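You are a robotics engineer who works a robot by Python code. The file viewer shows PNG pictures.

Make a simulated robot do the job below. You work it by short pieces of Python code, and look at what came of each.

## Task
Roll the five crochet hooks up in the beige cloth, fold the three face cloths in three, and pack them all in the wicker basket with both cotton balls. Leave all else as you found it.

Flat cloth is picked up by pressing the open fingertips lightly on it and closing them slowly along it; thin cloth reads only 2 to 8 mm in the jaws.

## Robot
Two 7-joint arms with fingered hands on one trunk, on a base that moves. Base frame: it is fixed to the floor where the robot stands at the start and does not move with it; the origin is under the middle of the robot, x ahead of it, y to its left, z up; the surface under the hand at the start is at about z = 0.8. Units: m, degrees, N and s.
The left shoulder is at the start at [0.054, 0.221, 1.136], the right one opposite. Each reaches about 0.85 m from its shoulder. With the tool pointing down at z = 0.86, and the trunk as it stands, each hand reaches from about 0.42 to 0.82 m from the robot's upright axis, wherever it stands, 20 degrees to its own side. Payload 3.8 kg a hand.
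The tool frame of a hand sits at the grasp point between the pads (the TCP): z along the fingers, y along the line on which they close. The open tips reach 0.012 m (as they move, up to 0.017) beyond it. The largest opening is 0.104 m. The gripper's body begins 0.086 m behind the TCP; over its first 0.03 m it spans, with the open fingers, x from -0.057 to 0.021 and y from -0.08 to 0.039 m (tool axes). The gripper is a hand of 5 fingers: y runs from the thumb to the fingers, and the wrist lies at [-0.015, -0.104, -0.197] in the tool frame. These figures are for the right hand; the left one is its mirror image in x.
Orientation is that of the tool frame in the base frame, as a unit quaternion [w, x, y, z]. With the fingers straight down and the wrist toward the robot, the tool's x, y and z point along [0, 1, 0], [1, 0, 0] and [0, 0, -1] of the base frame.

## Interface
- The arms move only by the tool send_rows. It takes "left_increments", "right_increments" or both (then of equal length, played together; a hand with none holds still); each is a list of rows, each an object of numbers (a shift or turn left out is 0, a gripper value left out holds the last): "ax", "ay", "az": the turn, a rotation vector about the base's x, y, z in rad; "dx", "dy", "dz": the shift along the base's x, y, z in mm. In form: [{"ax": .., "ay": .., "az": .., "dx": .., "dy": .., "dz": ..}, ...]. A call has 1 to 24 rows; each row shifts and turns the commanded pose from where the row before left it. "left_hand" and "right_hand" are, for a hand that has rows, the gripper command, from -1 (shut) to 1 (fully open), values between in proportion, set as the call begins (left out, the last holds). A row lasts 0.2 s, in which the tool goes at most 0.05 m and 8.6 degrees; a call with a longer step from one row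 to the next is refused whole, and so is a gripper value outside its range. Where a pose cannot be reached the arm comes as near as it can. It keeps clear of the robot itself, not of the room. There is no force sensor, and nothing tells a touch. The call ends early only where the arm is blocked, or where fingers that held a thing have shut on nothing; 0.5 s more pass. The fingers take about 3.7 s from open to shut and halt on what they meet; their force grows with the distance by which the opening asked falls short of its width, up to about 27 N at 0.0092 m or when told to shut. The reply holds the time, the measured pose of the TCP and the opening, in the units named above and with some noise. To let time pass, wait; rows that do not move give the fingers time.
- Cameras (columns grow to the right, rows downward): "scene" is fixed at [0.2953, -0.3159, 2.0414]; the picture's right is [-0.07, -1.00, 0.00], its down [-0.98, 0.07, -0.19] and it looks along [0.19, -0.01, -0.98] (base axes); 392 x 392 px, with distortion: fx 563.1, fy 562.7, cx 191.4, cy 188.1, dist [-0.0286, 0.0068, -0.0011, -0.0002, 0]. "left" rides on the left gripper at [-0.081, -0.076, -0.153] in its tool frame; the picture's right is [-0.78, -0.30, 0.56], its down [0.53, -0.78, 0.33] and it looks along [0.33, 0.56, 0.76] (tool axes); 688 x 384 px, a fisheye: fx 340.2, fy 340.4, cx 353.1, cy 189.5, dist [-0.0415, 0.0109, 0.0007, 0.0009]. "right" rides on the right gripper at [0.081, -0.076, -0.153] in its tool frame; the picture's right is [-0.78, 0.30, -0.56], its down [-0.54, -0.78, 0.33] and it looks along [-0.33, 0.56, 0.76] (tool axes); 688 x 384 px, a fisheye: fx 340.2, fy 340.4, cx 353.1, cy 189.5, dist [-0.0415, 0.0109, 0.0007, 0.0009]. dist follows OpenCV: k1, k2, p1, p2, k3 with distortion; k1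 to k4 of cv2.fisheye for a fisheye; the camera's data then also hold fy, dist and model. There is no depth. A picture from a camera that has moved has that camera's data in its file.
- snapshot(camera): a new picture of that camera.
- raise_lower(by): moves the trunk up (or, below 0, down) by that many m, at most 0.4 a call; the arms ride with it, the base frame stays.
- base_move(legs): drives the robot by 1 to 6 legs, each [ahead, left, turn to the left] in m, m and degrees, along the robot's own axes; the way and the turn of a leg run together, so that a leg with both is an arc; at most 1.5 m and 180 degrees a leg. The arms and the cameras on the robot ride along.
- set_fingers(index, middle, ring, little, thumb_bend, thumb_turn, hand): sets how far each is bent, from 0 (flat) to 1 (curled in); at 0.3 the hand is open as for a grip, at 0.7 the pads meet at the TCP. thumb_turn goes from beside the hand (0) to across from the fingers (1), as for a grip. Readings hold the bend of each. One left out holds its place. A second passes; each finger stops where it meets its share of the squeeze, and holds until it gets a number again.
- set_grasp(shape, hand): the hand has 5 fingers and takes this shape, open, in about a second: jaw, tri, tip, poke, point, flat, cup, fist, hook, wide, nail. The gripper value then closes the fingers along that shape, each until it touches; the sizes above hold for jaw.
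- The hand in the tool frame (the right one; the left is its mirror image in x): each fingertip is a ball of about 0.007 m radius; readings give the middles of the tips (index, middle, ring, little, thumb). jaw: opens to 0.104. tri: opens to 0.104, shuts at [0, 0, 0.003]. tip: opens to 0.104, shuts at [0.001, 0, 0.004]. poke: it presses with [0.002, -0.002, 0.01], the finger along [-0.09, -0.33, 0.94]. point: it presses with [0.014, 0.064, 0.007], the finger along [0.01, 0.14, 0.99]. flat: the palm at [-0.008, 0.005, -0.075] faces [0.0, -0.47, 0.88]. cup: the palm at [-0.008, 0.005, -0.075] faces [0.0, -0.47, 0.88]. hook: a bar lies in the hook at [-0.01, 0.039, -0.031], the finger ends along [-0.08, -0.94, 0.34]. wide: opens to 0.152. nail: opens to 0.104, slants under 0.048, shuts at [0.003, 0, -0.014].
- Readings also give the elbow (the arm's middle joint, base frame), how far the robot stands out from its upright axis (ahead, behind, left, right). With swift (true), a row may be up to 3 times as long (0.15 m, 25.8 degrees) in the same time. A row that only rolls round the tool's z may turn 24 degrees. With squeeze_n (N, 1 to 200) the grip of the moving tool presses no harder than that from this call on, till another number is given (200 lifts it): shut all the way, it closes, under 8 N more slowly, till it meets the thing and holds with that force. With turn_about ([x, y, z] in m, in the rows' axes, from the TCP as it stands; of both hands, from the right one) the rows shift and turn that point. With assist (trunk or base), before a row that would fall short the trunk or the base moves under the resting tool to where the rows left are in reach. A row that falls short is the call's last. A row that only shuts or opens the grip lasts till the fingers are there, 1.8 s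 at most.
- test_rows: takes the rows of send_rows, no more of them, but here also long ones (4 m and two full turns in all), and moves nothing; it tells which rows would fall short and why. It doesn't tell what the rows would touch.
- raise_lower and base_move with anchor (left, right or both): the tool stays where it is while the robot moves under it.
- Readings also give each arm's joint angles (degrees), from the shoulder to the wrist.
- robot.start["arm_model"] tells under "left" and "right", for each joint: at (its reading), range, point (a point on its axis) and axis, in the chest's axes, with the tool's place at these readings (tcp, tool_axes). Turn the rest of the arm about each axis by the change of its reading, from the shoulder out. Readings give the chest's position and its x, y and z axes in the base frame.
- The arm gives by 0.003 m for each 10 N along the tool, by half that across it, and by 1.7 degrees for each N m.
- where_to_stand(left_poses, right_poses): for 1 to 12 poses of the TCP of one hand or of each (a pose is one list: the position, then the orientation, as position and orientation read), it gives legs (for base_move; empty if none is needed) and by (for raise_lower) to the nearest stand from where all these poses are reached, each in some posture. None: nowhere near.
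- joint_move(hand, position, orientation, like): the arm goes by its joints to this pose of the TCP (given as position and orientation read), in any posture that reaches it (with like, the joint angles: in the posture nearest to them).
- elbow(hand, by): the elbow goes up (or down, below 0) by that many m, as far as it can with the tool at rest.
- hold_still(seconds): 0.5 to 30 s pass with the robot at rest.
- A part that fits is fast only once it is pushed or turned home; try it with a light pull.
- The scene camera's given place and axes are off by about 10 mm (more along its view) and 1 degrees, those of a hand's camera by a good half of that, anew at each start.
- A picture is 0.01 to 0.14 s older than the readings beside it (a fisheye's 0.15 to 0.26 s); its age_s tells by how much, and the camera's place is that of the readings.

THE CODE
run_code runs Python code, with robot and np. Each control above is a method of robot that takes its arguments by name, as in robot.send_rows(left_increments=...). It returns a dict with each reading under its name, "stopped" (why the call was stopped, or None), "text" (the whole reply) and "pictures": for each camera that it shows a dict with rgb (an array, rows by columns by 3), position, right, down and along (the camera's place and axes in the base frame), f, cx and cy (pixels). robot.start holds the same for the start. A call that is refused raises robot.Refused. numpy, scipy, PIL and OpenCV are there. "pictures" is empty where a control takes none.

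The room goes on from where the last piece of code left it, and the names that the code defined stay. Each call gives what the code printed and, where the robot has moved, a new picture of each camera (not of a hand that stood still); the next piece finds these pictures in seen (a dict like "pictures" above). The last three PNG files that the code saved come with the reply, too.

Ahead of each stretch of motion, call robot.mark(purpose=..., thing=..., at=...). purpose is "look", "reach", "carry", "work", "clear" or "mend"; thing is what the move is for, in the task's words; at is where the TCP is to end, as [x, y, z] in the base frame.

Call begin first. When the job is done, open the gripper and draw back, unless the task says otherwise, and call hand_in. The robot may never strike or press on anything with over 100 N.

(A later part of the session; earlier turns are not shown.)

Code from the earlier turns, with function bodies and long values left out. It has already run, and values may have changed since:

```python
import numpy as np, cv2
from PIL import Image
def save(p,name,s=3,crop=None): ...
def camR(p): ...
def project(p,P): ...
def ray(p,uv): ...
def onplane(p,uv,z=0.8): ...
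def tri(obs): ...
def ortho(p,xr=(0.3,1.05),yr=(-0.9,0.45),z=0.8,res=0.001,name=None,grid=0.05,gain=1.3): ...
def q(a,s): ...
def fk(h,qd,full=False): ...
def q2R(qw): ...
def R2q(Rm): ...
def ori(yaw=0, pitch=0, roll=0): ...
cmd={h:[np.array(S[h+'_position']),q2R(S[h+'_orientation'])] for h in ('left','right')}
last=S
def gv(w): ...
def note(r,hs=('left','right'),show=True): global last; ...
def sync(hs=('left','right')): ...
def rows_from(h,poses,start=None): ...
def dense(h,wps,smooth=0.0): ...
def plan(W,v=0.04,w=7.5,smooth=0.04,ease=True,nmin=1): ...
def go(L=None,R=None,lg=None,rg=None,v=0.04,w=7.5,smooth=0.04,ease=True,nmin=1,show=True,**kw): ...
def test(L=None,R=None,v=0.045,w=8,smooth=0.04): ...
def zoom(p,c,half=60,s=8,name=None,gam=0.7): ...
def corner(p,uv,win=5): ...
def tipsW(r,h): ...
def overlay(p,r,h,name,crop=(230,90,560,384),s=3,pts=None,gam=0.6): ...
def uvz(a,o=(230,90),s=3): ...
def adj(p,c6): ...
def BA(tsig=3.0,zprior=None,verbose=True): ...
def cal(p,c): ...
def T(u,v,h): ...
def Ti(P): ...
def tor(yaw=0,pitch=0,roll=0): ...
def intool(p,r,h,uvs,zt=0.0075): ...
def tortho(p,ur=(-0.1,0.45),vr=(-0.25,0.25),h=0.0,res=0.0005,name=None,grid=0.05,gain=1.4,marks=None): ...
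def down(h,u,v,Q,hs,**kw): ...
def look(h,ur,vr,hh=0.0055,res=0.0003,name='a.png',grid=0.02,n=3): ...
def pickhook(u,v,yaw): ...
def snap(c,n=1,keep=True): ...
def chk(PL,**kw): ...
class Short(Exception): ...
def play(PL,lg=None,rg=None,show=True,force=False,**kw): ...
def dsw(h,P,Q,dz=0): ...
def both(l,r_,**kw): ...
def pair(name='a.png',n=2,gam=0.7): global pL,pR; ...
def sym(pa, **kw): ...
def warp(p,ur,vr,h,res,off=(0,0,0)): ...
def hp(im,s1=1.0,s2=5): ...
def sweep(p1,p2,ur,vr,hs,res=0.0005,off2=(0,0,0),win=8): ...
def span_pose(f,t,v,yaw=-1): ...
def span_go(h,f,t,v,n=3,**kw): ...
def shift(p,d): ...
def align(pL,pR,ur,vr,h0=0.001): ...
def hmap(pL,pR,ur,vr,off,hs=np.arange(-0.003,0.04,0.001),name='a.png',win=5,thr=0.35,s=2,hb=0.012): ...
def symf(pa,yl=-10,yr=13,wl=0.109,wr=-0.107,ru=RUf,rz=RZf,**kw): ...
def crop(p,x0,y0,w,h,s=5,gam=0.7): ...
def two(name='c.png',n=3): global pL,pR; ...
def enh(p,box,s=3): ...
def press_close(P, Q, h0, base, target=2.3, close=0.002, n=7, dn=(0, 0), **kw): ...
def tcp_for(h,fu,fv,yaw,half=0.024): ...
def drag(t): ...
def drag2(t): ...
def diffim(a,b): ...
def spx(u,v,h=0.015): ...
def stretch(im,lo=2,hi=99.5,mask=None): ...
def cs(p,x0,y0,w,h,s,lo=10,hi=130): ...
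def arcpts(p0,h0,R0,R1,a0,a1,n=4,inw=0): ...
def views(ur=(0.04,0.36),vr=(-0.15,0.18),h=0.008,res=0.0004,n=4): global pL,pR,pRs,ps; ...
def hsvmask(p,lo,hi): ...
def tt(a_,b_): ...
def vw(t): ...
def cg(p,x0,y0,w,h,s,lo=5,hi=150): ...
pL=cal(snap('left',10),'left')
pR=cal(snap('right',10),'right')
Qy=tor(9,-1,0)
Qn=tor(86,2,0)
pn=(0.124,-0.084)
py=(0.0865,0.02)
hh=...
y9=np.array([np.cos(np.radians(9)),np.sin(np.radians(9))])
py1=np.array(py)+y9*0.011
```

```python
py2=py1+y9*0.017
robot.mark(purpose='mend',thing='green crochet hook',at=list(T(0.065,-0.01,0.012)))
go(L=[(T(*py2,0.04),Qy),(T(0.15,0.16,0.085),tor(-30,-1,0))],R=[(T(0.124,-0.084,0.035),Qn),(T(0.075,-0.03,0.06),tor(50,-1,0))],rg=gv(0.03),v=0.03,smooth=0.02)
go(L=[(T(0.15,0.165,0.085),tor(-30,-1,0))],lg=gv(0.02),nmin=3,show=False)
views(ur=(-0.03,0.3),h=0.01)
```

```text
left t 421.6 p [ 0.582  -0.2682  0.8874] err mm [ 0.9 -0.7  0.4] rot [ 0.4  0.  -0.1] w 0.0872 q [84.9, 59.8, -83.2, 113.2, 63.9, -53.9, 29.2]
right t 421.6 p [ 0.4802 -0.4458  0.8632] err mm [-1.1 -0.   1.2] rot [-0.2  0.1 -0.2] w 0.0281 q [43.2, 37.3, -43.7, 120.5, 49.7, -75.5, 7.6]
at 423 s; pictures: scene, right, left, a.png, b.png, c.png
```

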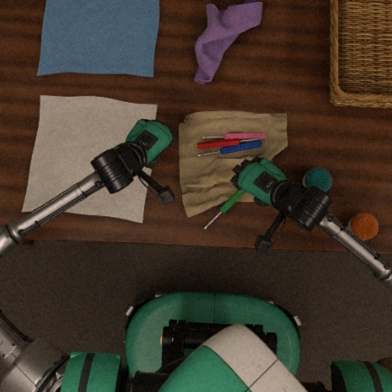

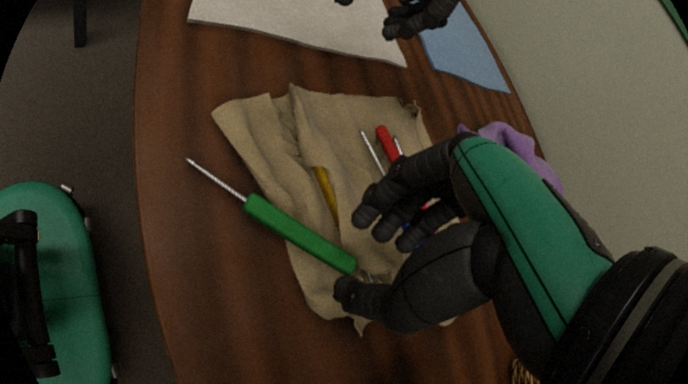

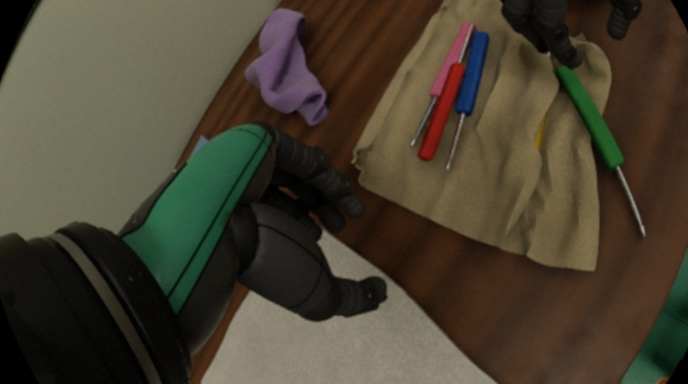

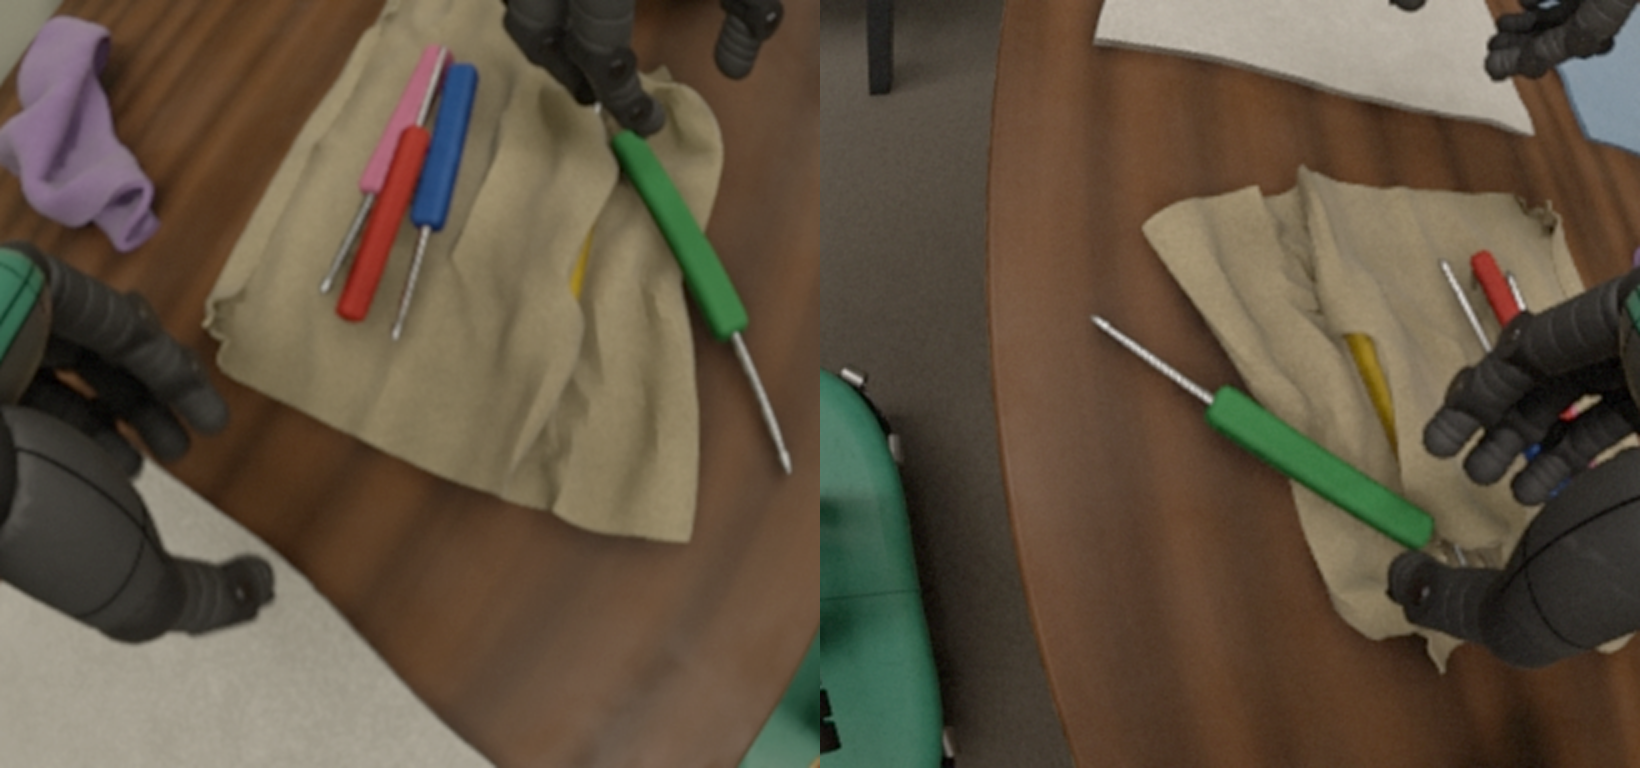

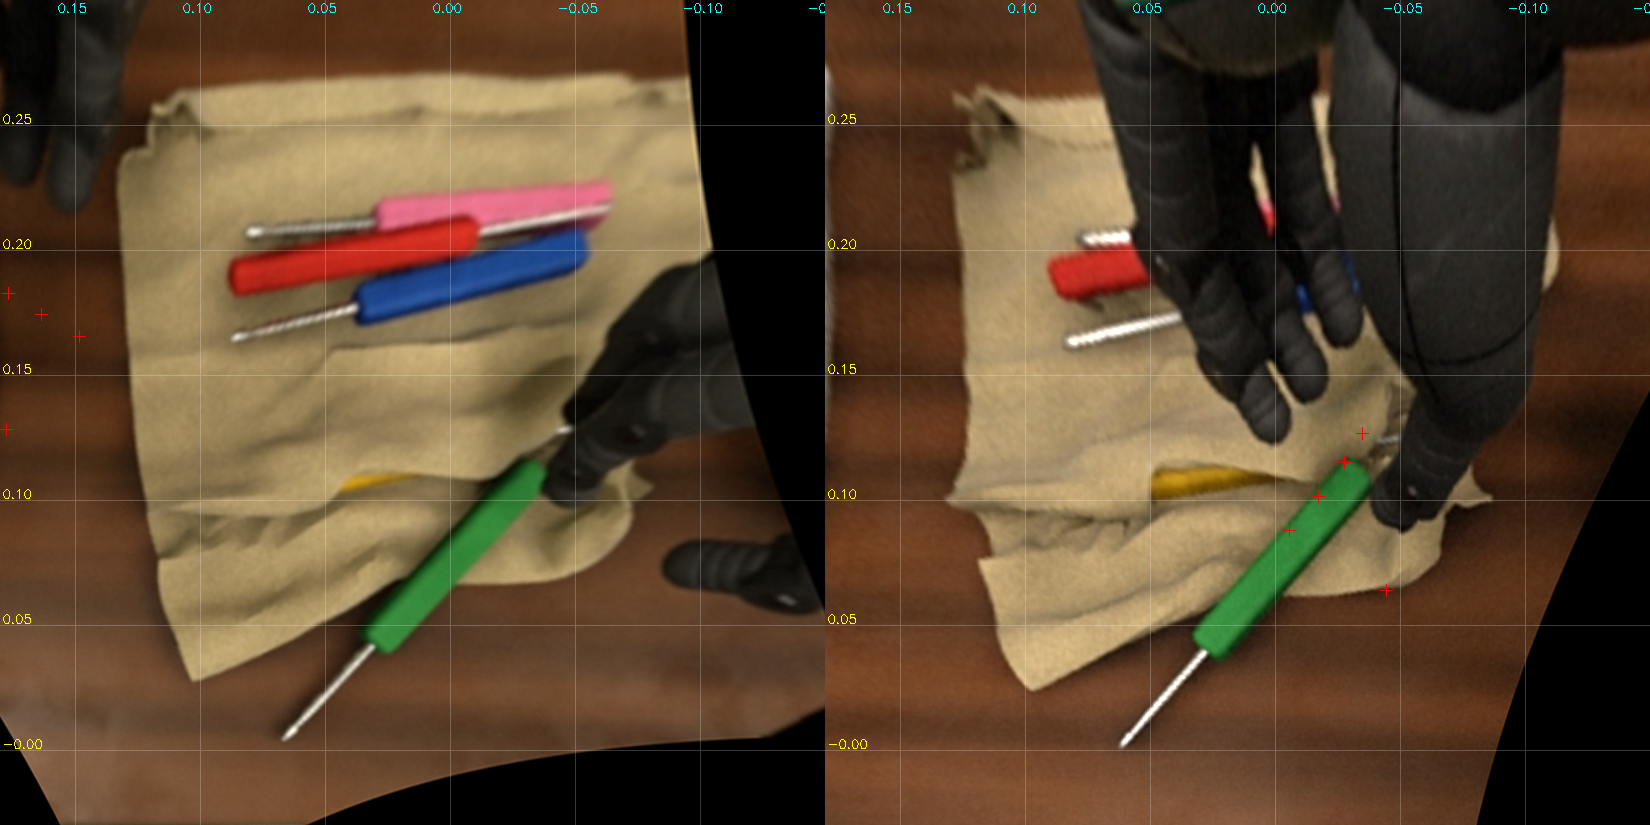

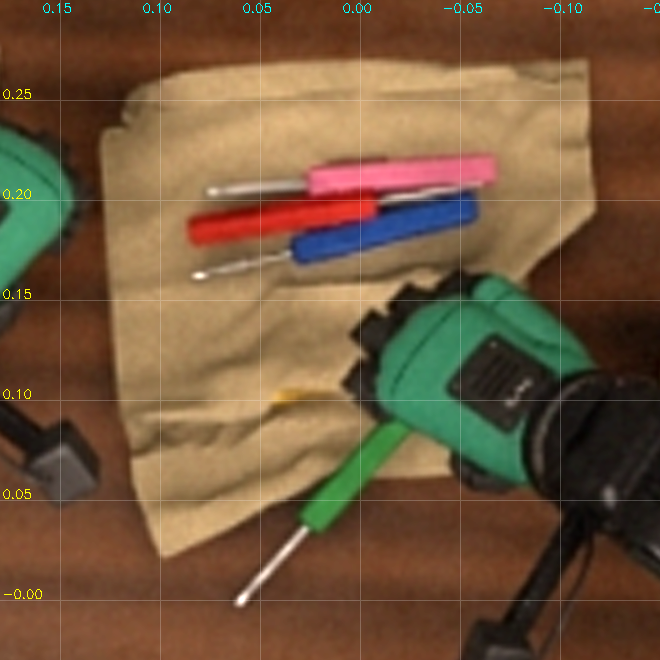

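```python
Qg=tor(47,-1,-2); pg=(0.0655,0.0015)
go(R=[(T(*pg,0.035),Qg),(T(*pg,0.0075),Qg)],v=0.02,smooth=0.015)
play({'right':[(T(*pg,0.0072),Qg)]*5},rg=-1,squeeze_n=7); print(last['right_fingertips'])
if 0.006<last['right_gripper_width']<0.022:
    robot.mark(purpose='carry',thing='green crochet hook',at=list(T(0.232,-0.008,0.015)))
    go(R=[(T(*pg,0.03),Qg),(T(0.12,-0.005,0.055),tor(30,-1,-2))],v=0.02,smooth=0.015)
pair('a.png')
```

```text
right t 424.5 p [ 0.4745 -0.4133  0.8104] err mm [-1.6 -0.   0.9] rot [ 0.2  0.1 -0.1] w 0.0286 q [39.0, 33.2, -50.5, 118.6, 36.1, -71.1, 13.0]
right t 426.6 p [ 0.4745 -0.4132  0.8104] err mm [-1.6  0.1  1.2] rot [ 0.2  0.1 -0.1] w 0.0043 q [39.0, 33.2, -50.5, 118.6, 36.2, -71.2, 13.0]
[[0.0062, 0.011, 0.004], [-0.0122, 0.0089, 0.0035], [-0.0273, 0.0063, 0.0005], [-0.042, 0.0052, -0.0118], [0.0018, -0.0152, 0.0041]]
at 427 s; pictures: scene, right, left, a.png
```

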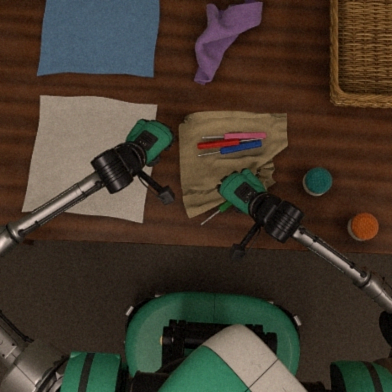

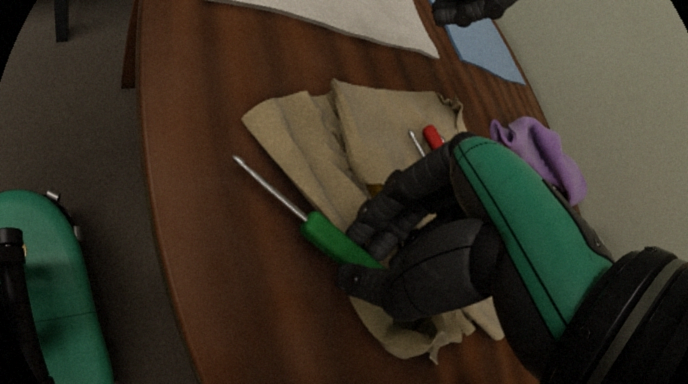

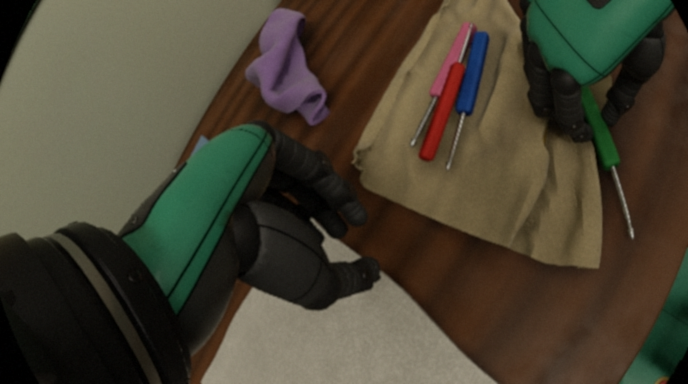

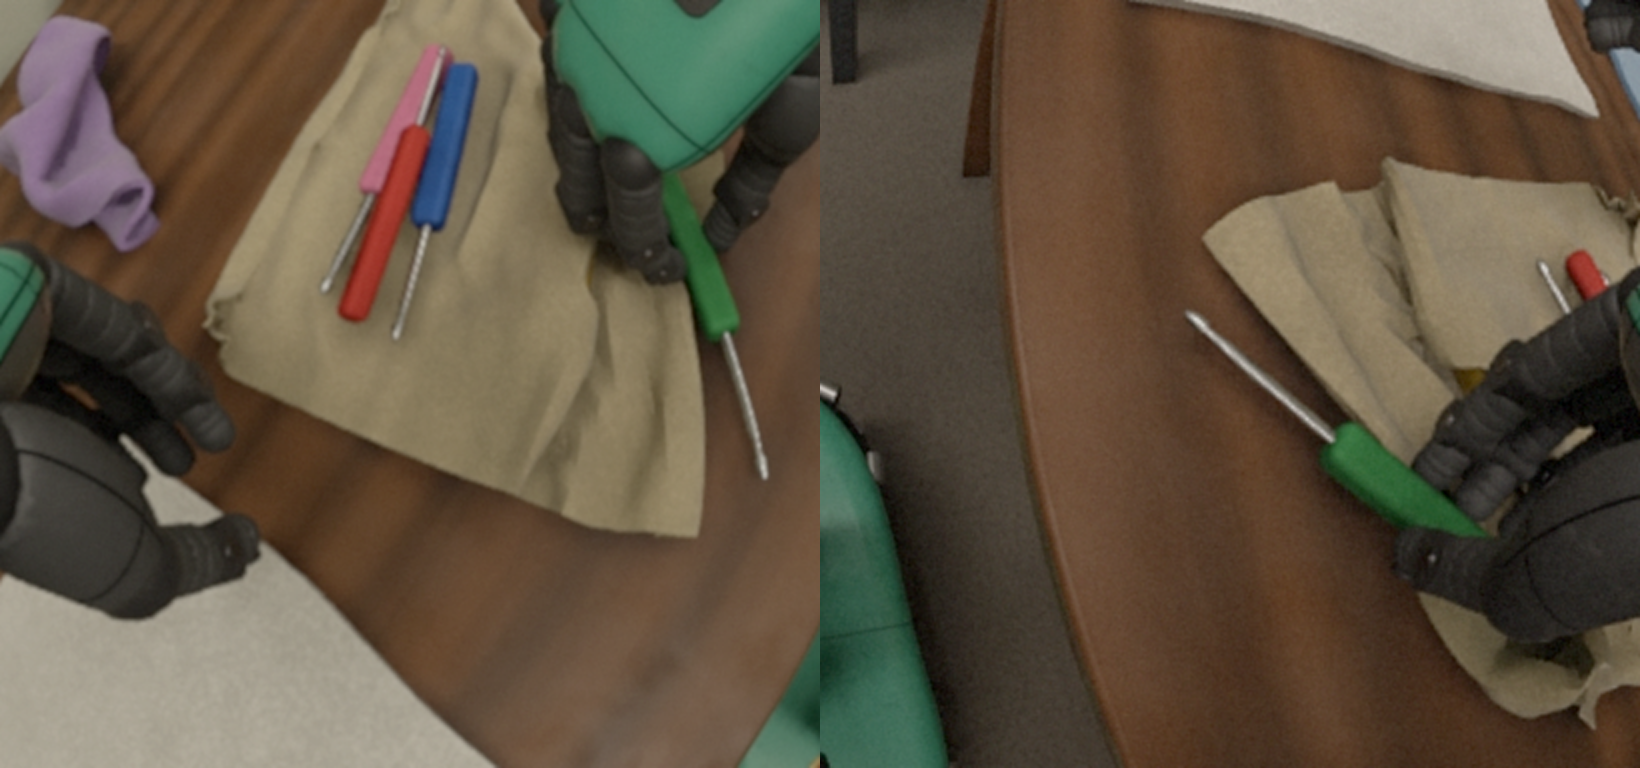

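```python
robot.mark(purpose='carry',thing='green crochet hook',at=list(T(0.232,-0.008,0.015)))
go(R=[(T(*pg,0.03),Qg),(T(0.10,-0.005,0.05),tor(38,-1,-2))],v=0.016,smooth=0.015); print(last['right_fingertips'])
views(ur=(-0.03,0.3),h=0.045)
```

```text
right t 428.2 p [ 0.5083 -0.4245  0.8534] err mm [-1.1 -0.1  1.4] rot [ 0.2  0.2 -0.2] w 0.0043 q [44.4, 29.4, -47.5, 116.5, 34.9, -78.9, 20.0]
[[0.0062, 0.011, 0.004], [-0.0122, 0.0096, 0.0055], [-0.0273, 0.0063, 0.0005], [-0.042, 0.0052, -0.0118], [0.0018, -0.0152, 0.0041]]
at 428 s; pictures: scene, right, a.png, b.png, c.png
```

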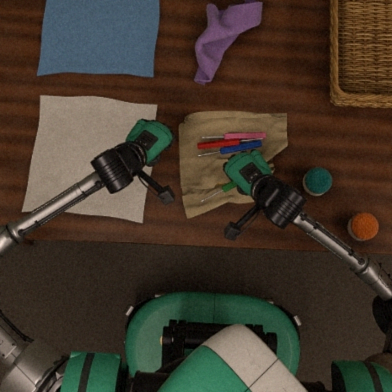

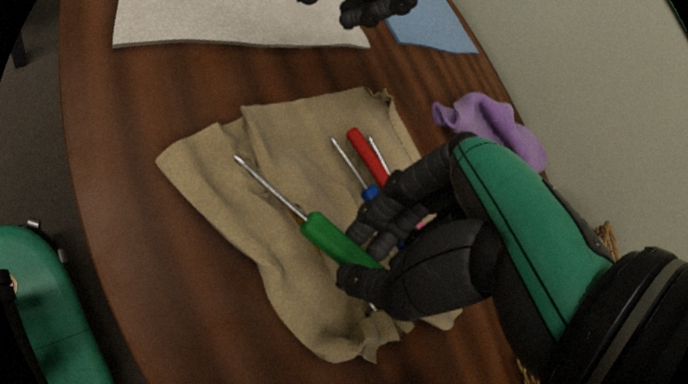

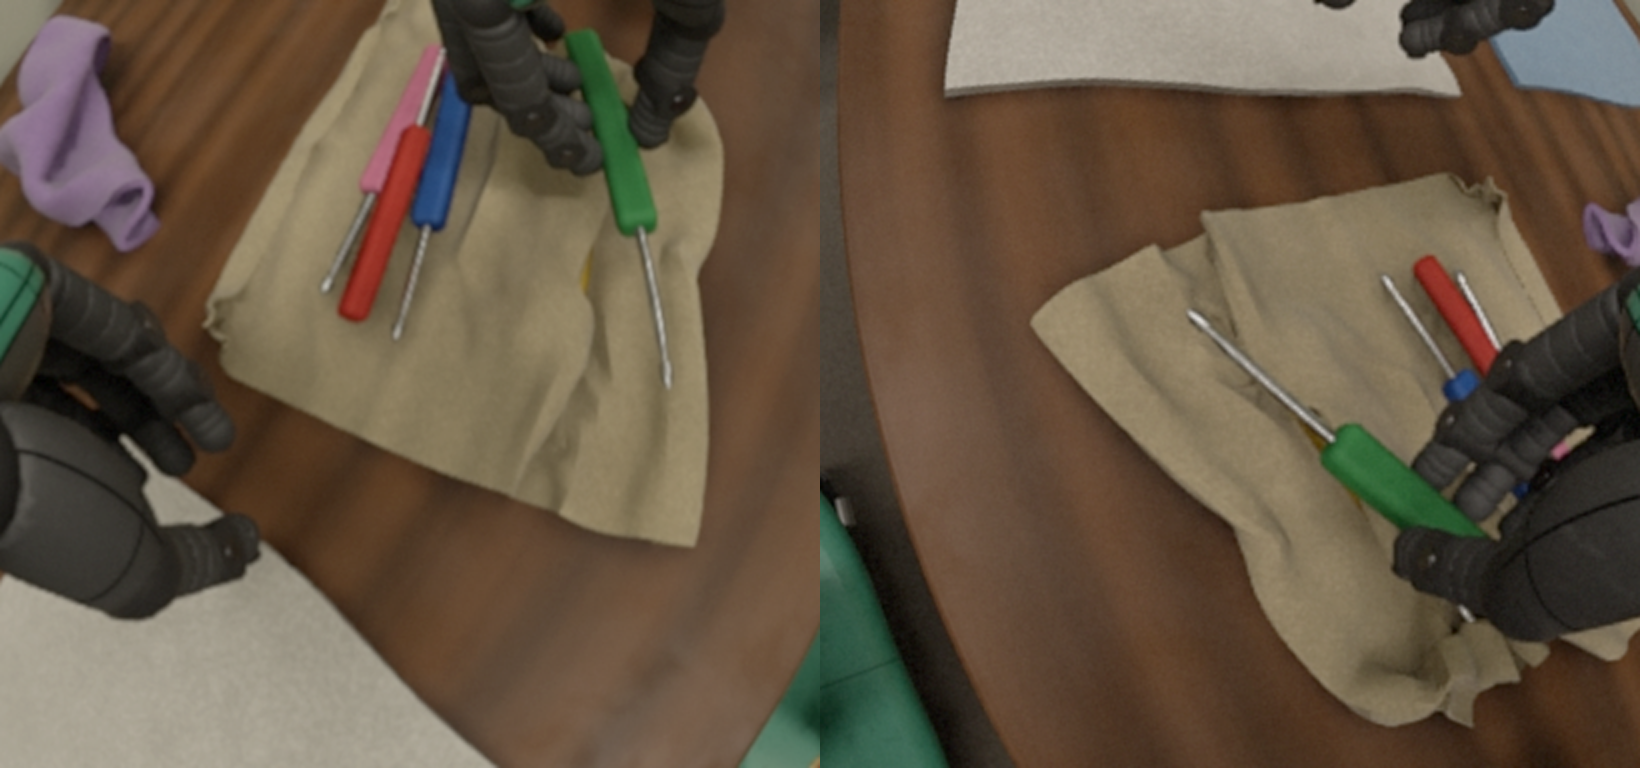

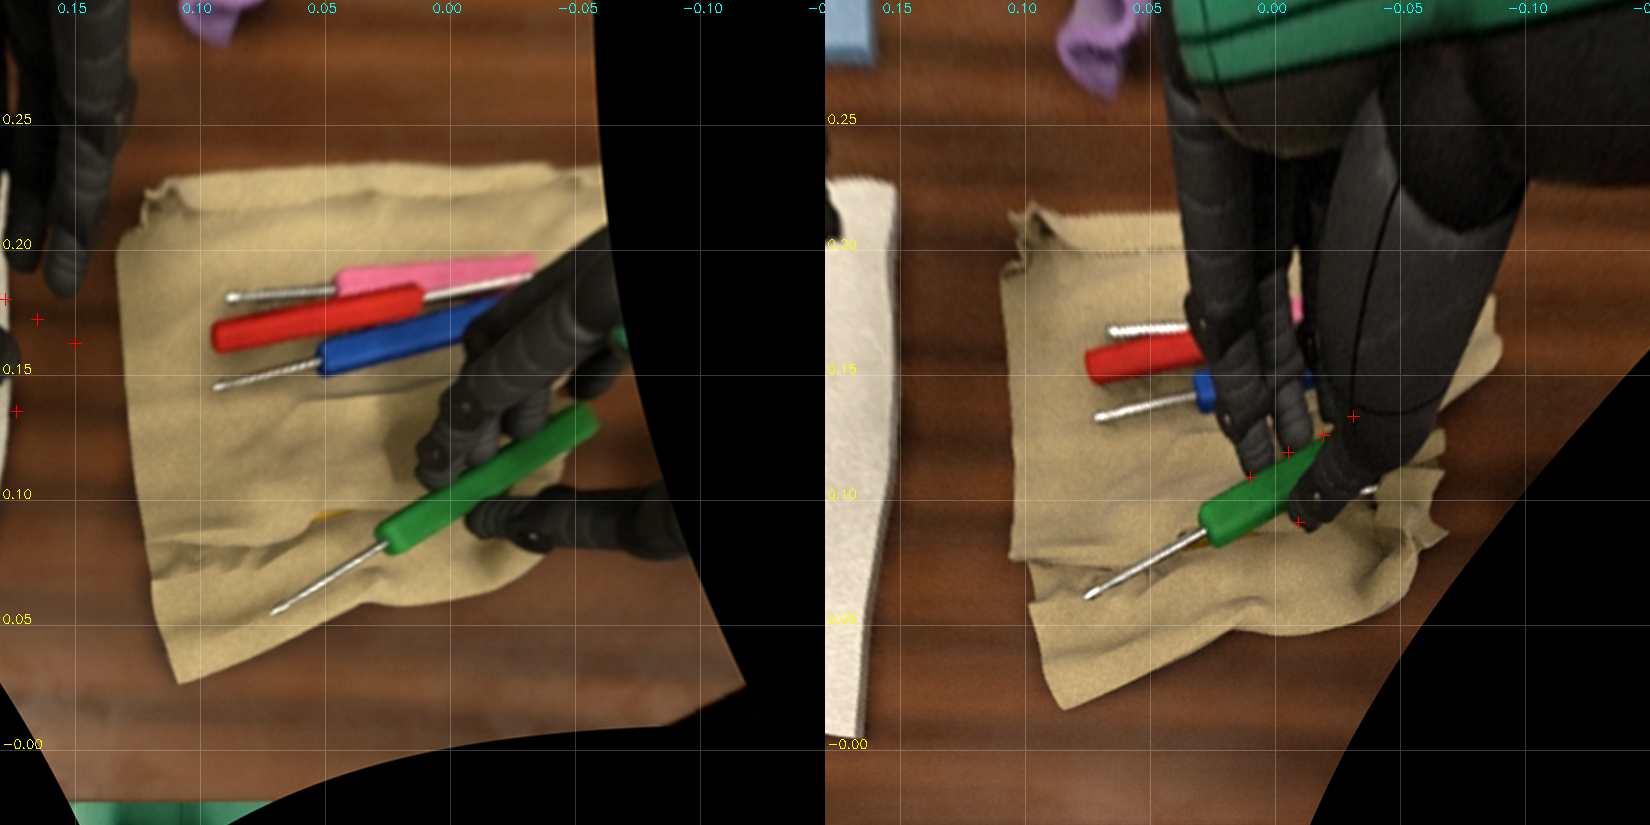

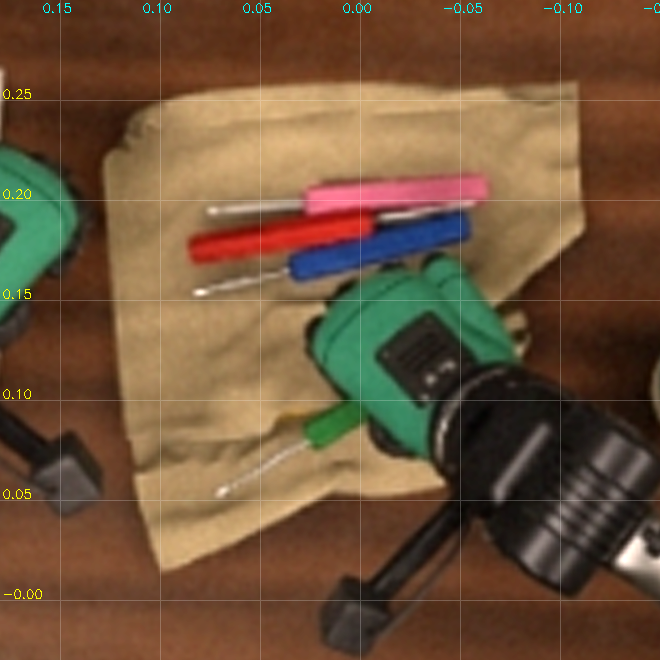

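```python
Qg=tor(11,-1,0); pg=(0.2335,-0.013)
go(R=[(T(0.2,-0.012,0.052),tor(16,-1,0)),(T(*pg,0.035),Qg),(T(*pg,0.017),Qg)],v=0.028,smooth=0.02)
play({'right':[(T(pg[0]+0.001,pg[1],0.0165),Qg),(T(pg[0]+0.002,pg[1],0.0165),Qg),(T(pg[0]+0.002,pg[1],0.017),Qg)]},rg=gv(0.02),show=False)
robot.mark(purpose='reach',thing='beige cloth',at=list(T(0.07,-0.02,0.05)))
go(R=[(T(pg[0],pg[1],0.045),Qg),(T(0.12,-0.06,0.075),tor(30,-1,0))],v=0.035,smooth=0.025,squeeze_n=200)
views(ur=(-0.03,0.3),h=0.006)
```

```text
right t 430.5 p [ 0.6394 -0.4504  0.8198] err mm [-1.3 -0.2  0.8] rot [ 0.1  0.2 -0.1] w 0.0043 q [52.6, 14.6, -46.7, 85.3, 20.1, -74.8, 34.0]
right t 433.3 p [ 0.5207 -0.4812  0.8778] err mm [-1.2  0.3  0.8] rot [-0.1  0.1 -0. ] w 0.0208 q [43.6, 34.3, -39.8, 117.8, 38.6, -81.3, 22.0]
at 433 s; pictures: scene, right, a.png, b.png, c.png
```

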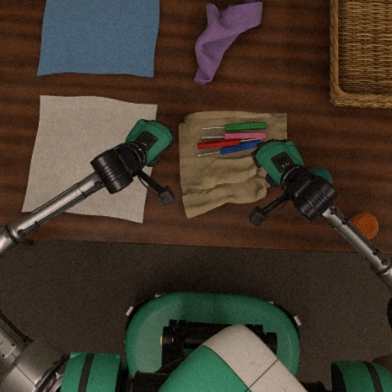

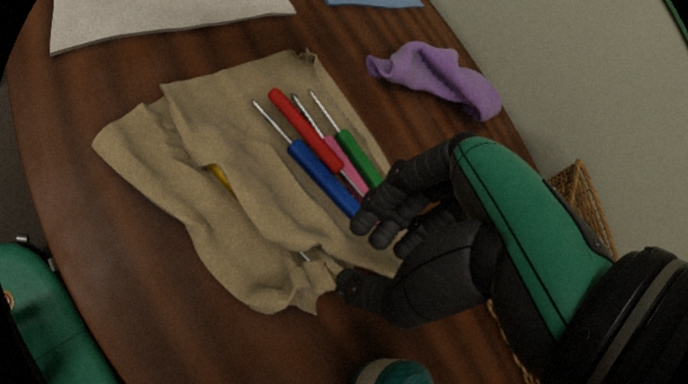

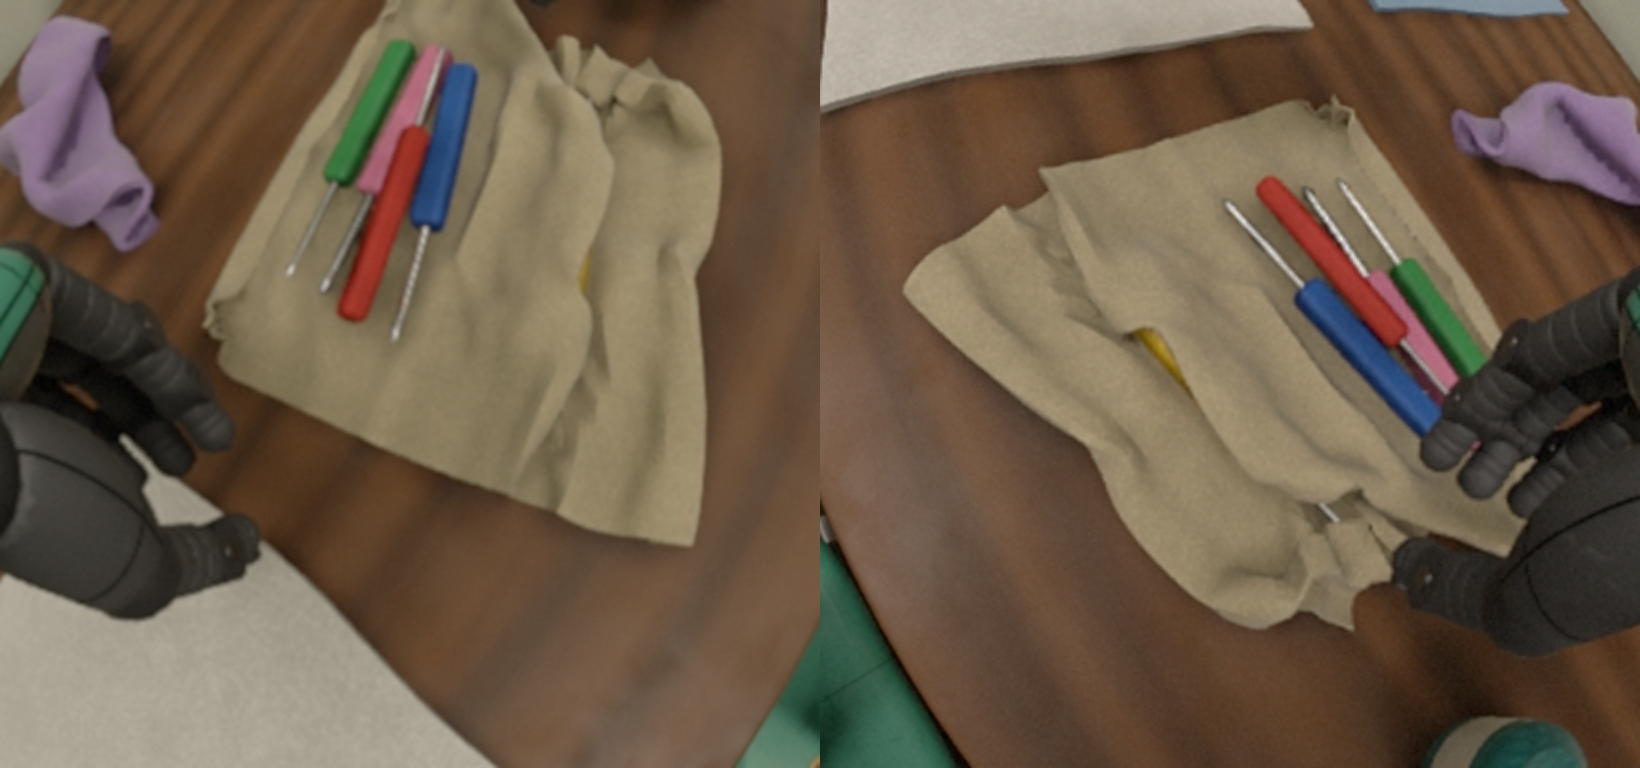

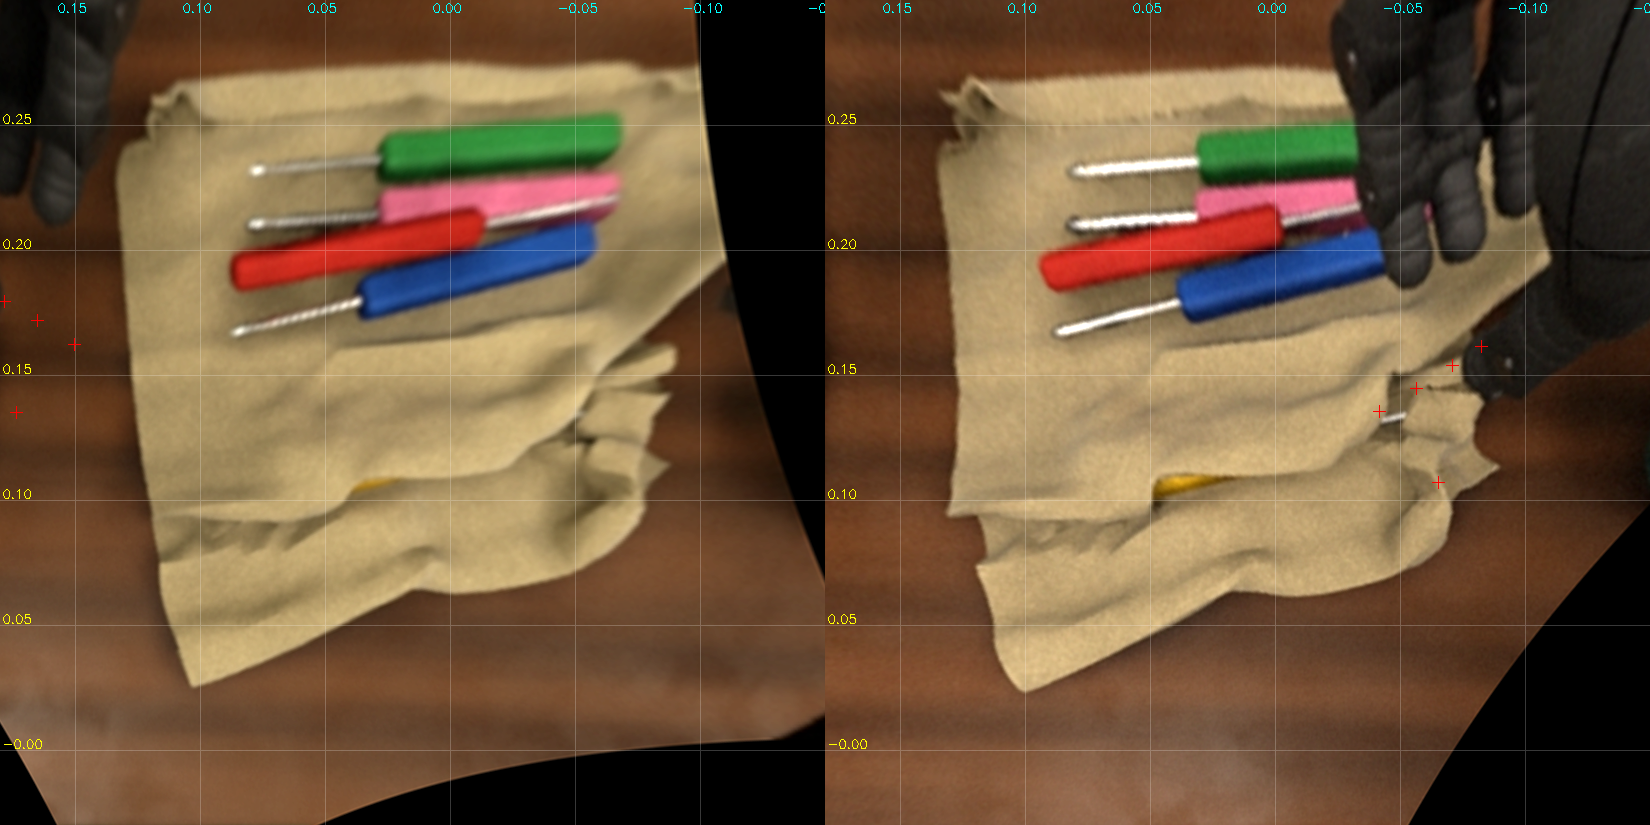

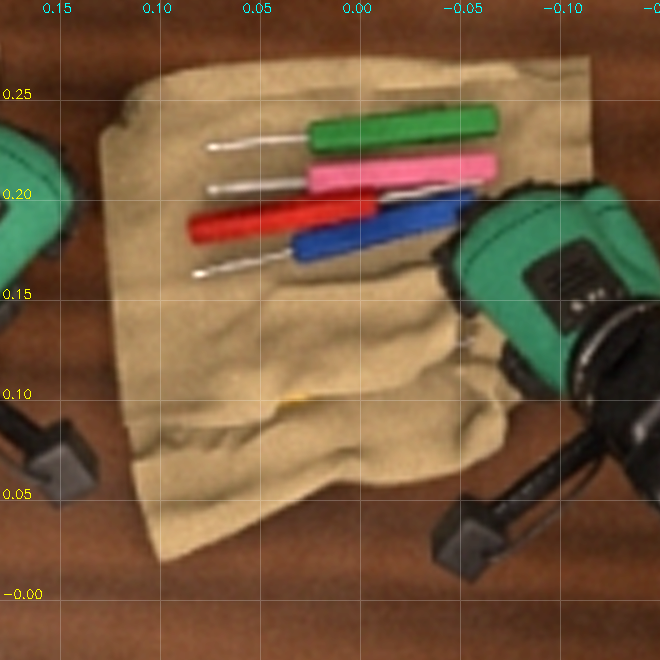

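```python
def touch(P,Q,h0,base={'left':0.2,'right':0.5},target=1.8,**kw):
    hs=list(P); H=dict(h0)
    for it in range(4):
        play({h:[(T(*P[h],H[h]),Q[h])] for h in hs},show=False,**kw)
        e={h:(last[h+'_position'][2]-cmd[h][0][2])*1000-base[h] for h in hs}; print('press',{h:round(float(e[h]),1) for h in hs},{h:round(float(H[h]),4) for h in hs})
        ok=all(e[h]>0.9 for h in hs)
        for h in hs: H[h]+=(e[h]-target)/1000 if e[h]>0.6 else -0.0025
        if ok: break
    return H
Qn=tor(86,0,0); pn=(0.196,-0.107); Ql=tor(-14,1,3); pl=tcp_for('left',0.062,0.078,-14,half=0.017)
robot.mark(purpose='mend',thing='beige cloth',at=list(T(*pl,0.011)))
go(L=[(T(0.07,0.1,0.06),Ql),(T(*pl,0.035),Ql),(T(*pl,0.015),Ql)],R=[(T(0.18,-0.10,0.06),tor(70,0,0)),(T(*pn,0.03),Qn),(T(*pn,0.006),Qn)],v=0.03,smooth=0.02)
H=touch({'left':pl,'right':pn},{'left':Ql,'right':Qn},{'left':0.0108,'right':0.0})
d=np.array([-0.036,0.044])
play({'left':[(T(*(pl+d*t),H['left']),Ql) for t in np.linspace(0,1,8)[1:]],'right':[(T(*pn,H['right']),Qn)]*7})
pl=pl+d
views(ur=(-0.03,0.3),h=0.006)
```

```text
left t 435.6 p [ 0.467  -0.334   0.8172] err mm [ 0.8 -1.   0.2] rot [ 0.2  0.3 -0.1] w 0.0189 q [76.2, 47.3, -91.0, 128.6, 32.1, -76.6, 72.8]
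right t 435.6 p [ 0.5896 -0.5377  0.8086] err mm [-1.3  0.6  0.6] rot [-0.3  0.1  0.1] w 0.0208 q [57.7, 26.2, -40.7, 69.7, 78.5, -81.6, -62.5]
press {'left': 1.0, 'right': 1.8} {'left': 0.0108, 'right': 0.0}
left t 438.1 p [ 0.4375 -0.2871  0.8146] err mm [ 1.1 -2.5  2.6] rot [-0.1 -0.1 -0.1] w 0.0184 q [74.8, 58.8, -93.5, 138.0, 28.2, -73.7, 73.3]
right t 438.1 p [ 0.5891 -0.5378  0.8046] err mm [-1.8  0.5  2.6] rot [-0.2  0.1 -0. ] w 0.0197 q [57.4, 26.1, -40.7, 69.2, 78.5, -81.2, -63.0]
at 440 s; pictures: scene, right, left, a.png, b.png, c.png
```

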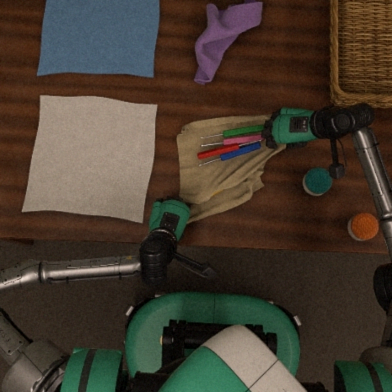

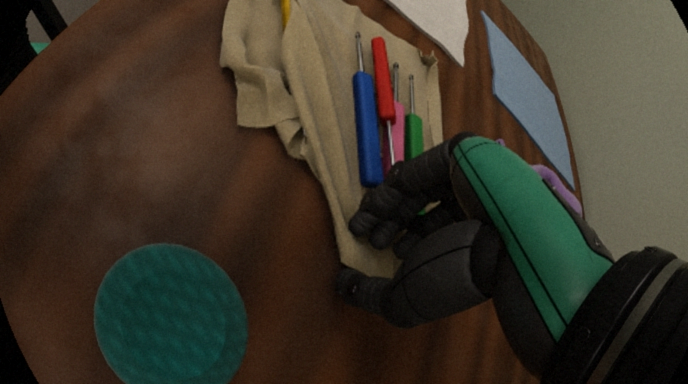

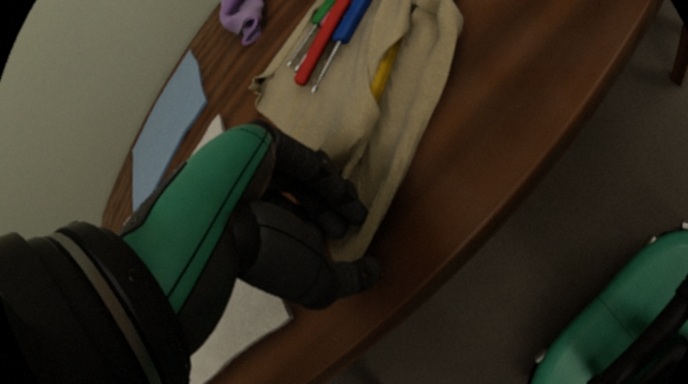

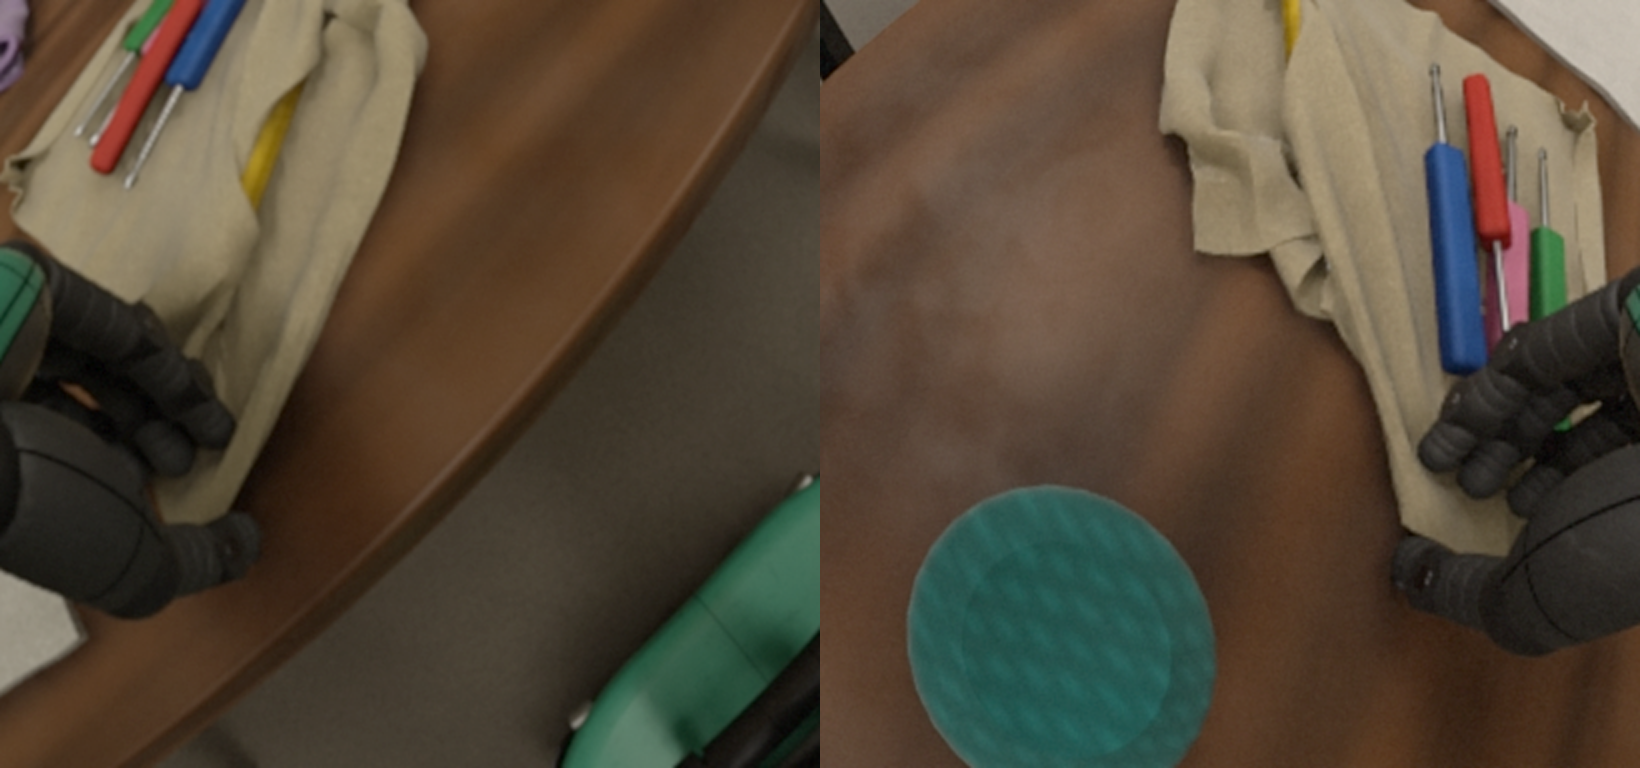

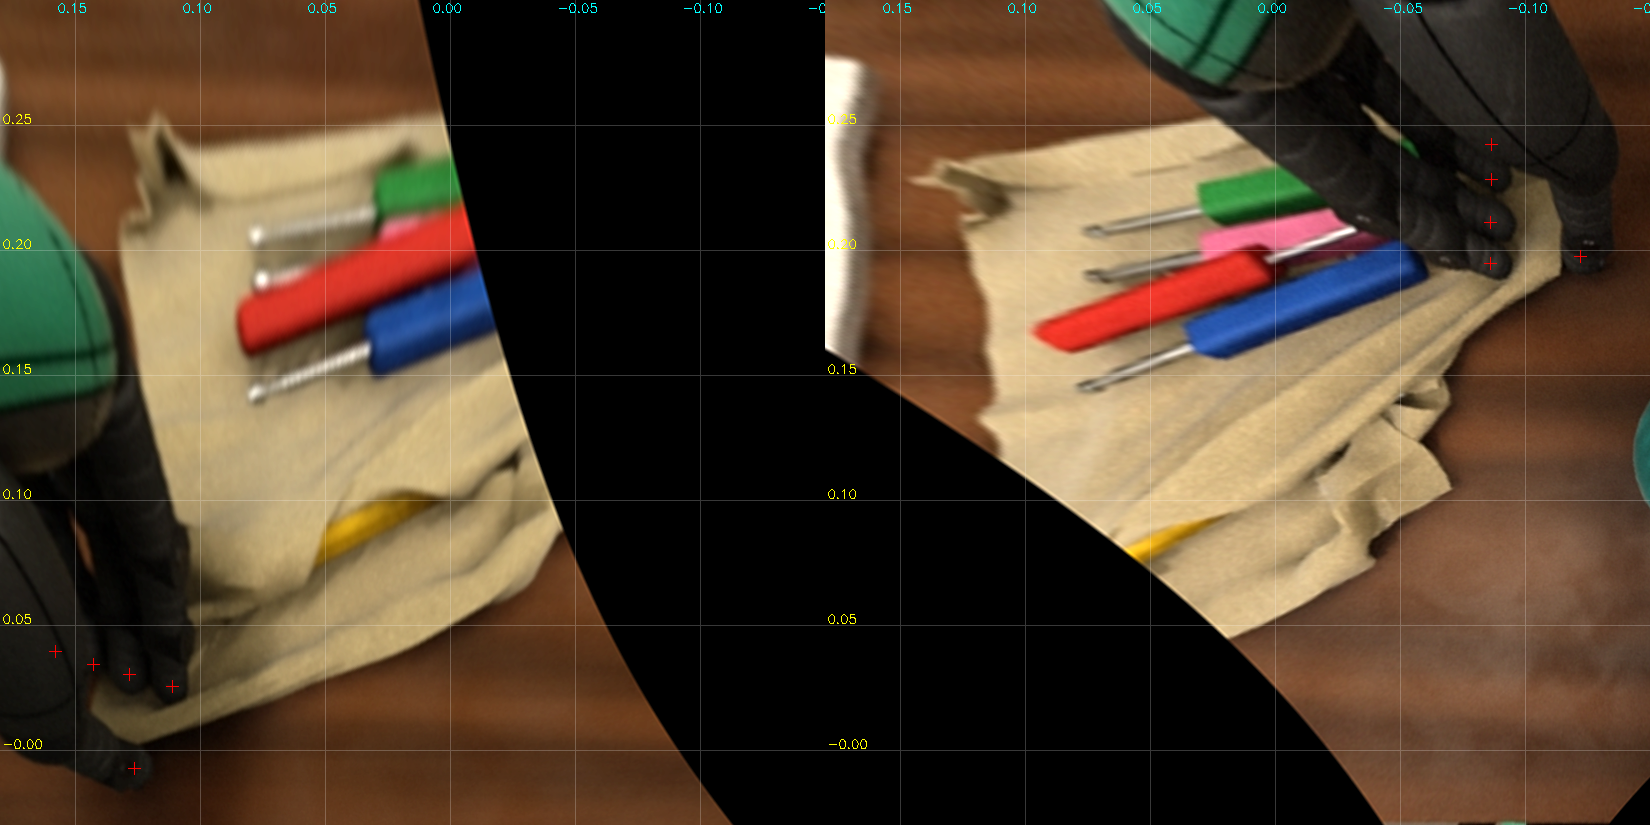

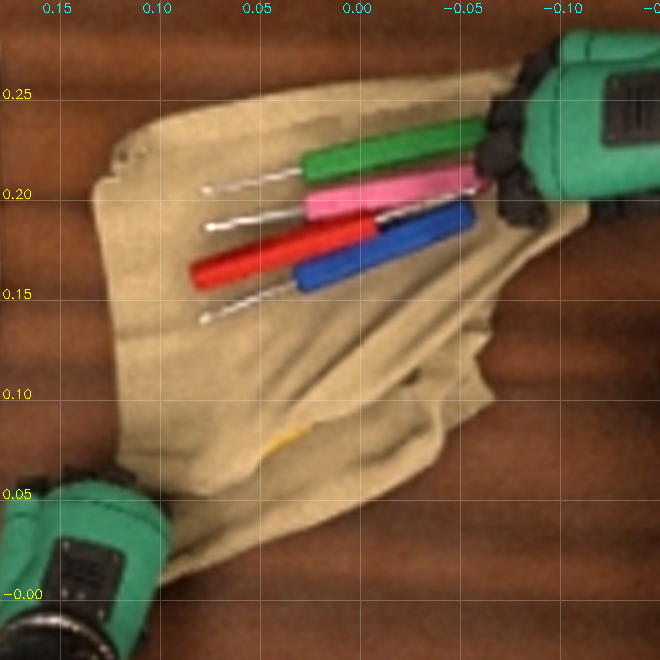

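```python
robot.mark(purpose='mend',thing='yellow crochet hook',at=list(T(0.085,0.04,0.016)))
go(L=[(T(pl[0]+0.004,pl[1]-0.004,0.035),Ql),(T(0.07,0.075,0.055),tor(5,-1,0))],lg=gv(0.026),v=0.02,smooth=0.015)
views(ur=(-0.03,0.3),h=0.01)
Image.fromarray(np.hstack([cg(pL,330,60,240,270,3),cg(pR,210,0,150,270,3,5,120)])).save('a.png')
```

```text
left t 441.6 p [ 0.491  -0.3426  0.8573] err mm [ 0.6 -1.5  0.3] rot [ 0.2  0.  -0.1] w 0.0246 q [79.0, 41.0, -86.7, 126.0, 34.4, -90.6, 89.0]
at 443 s; pictures: scene, left, b.png, c.png, a.png
```

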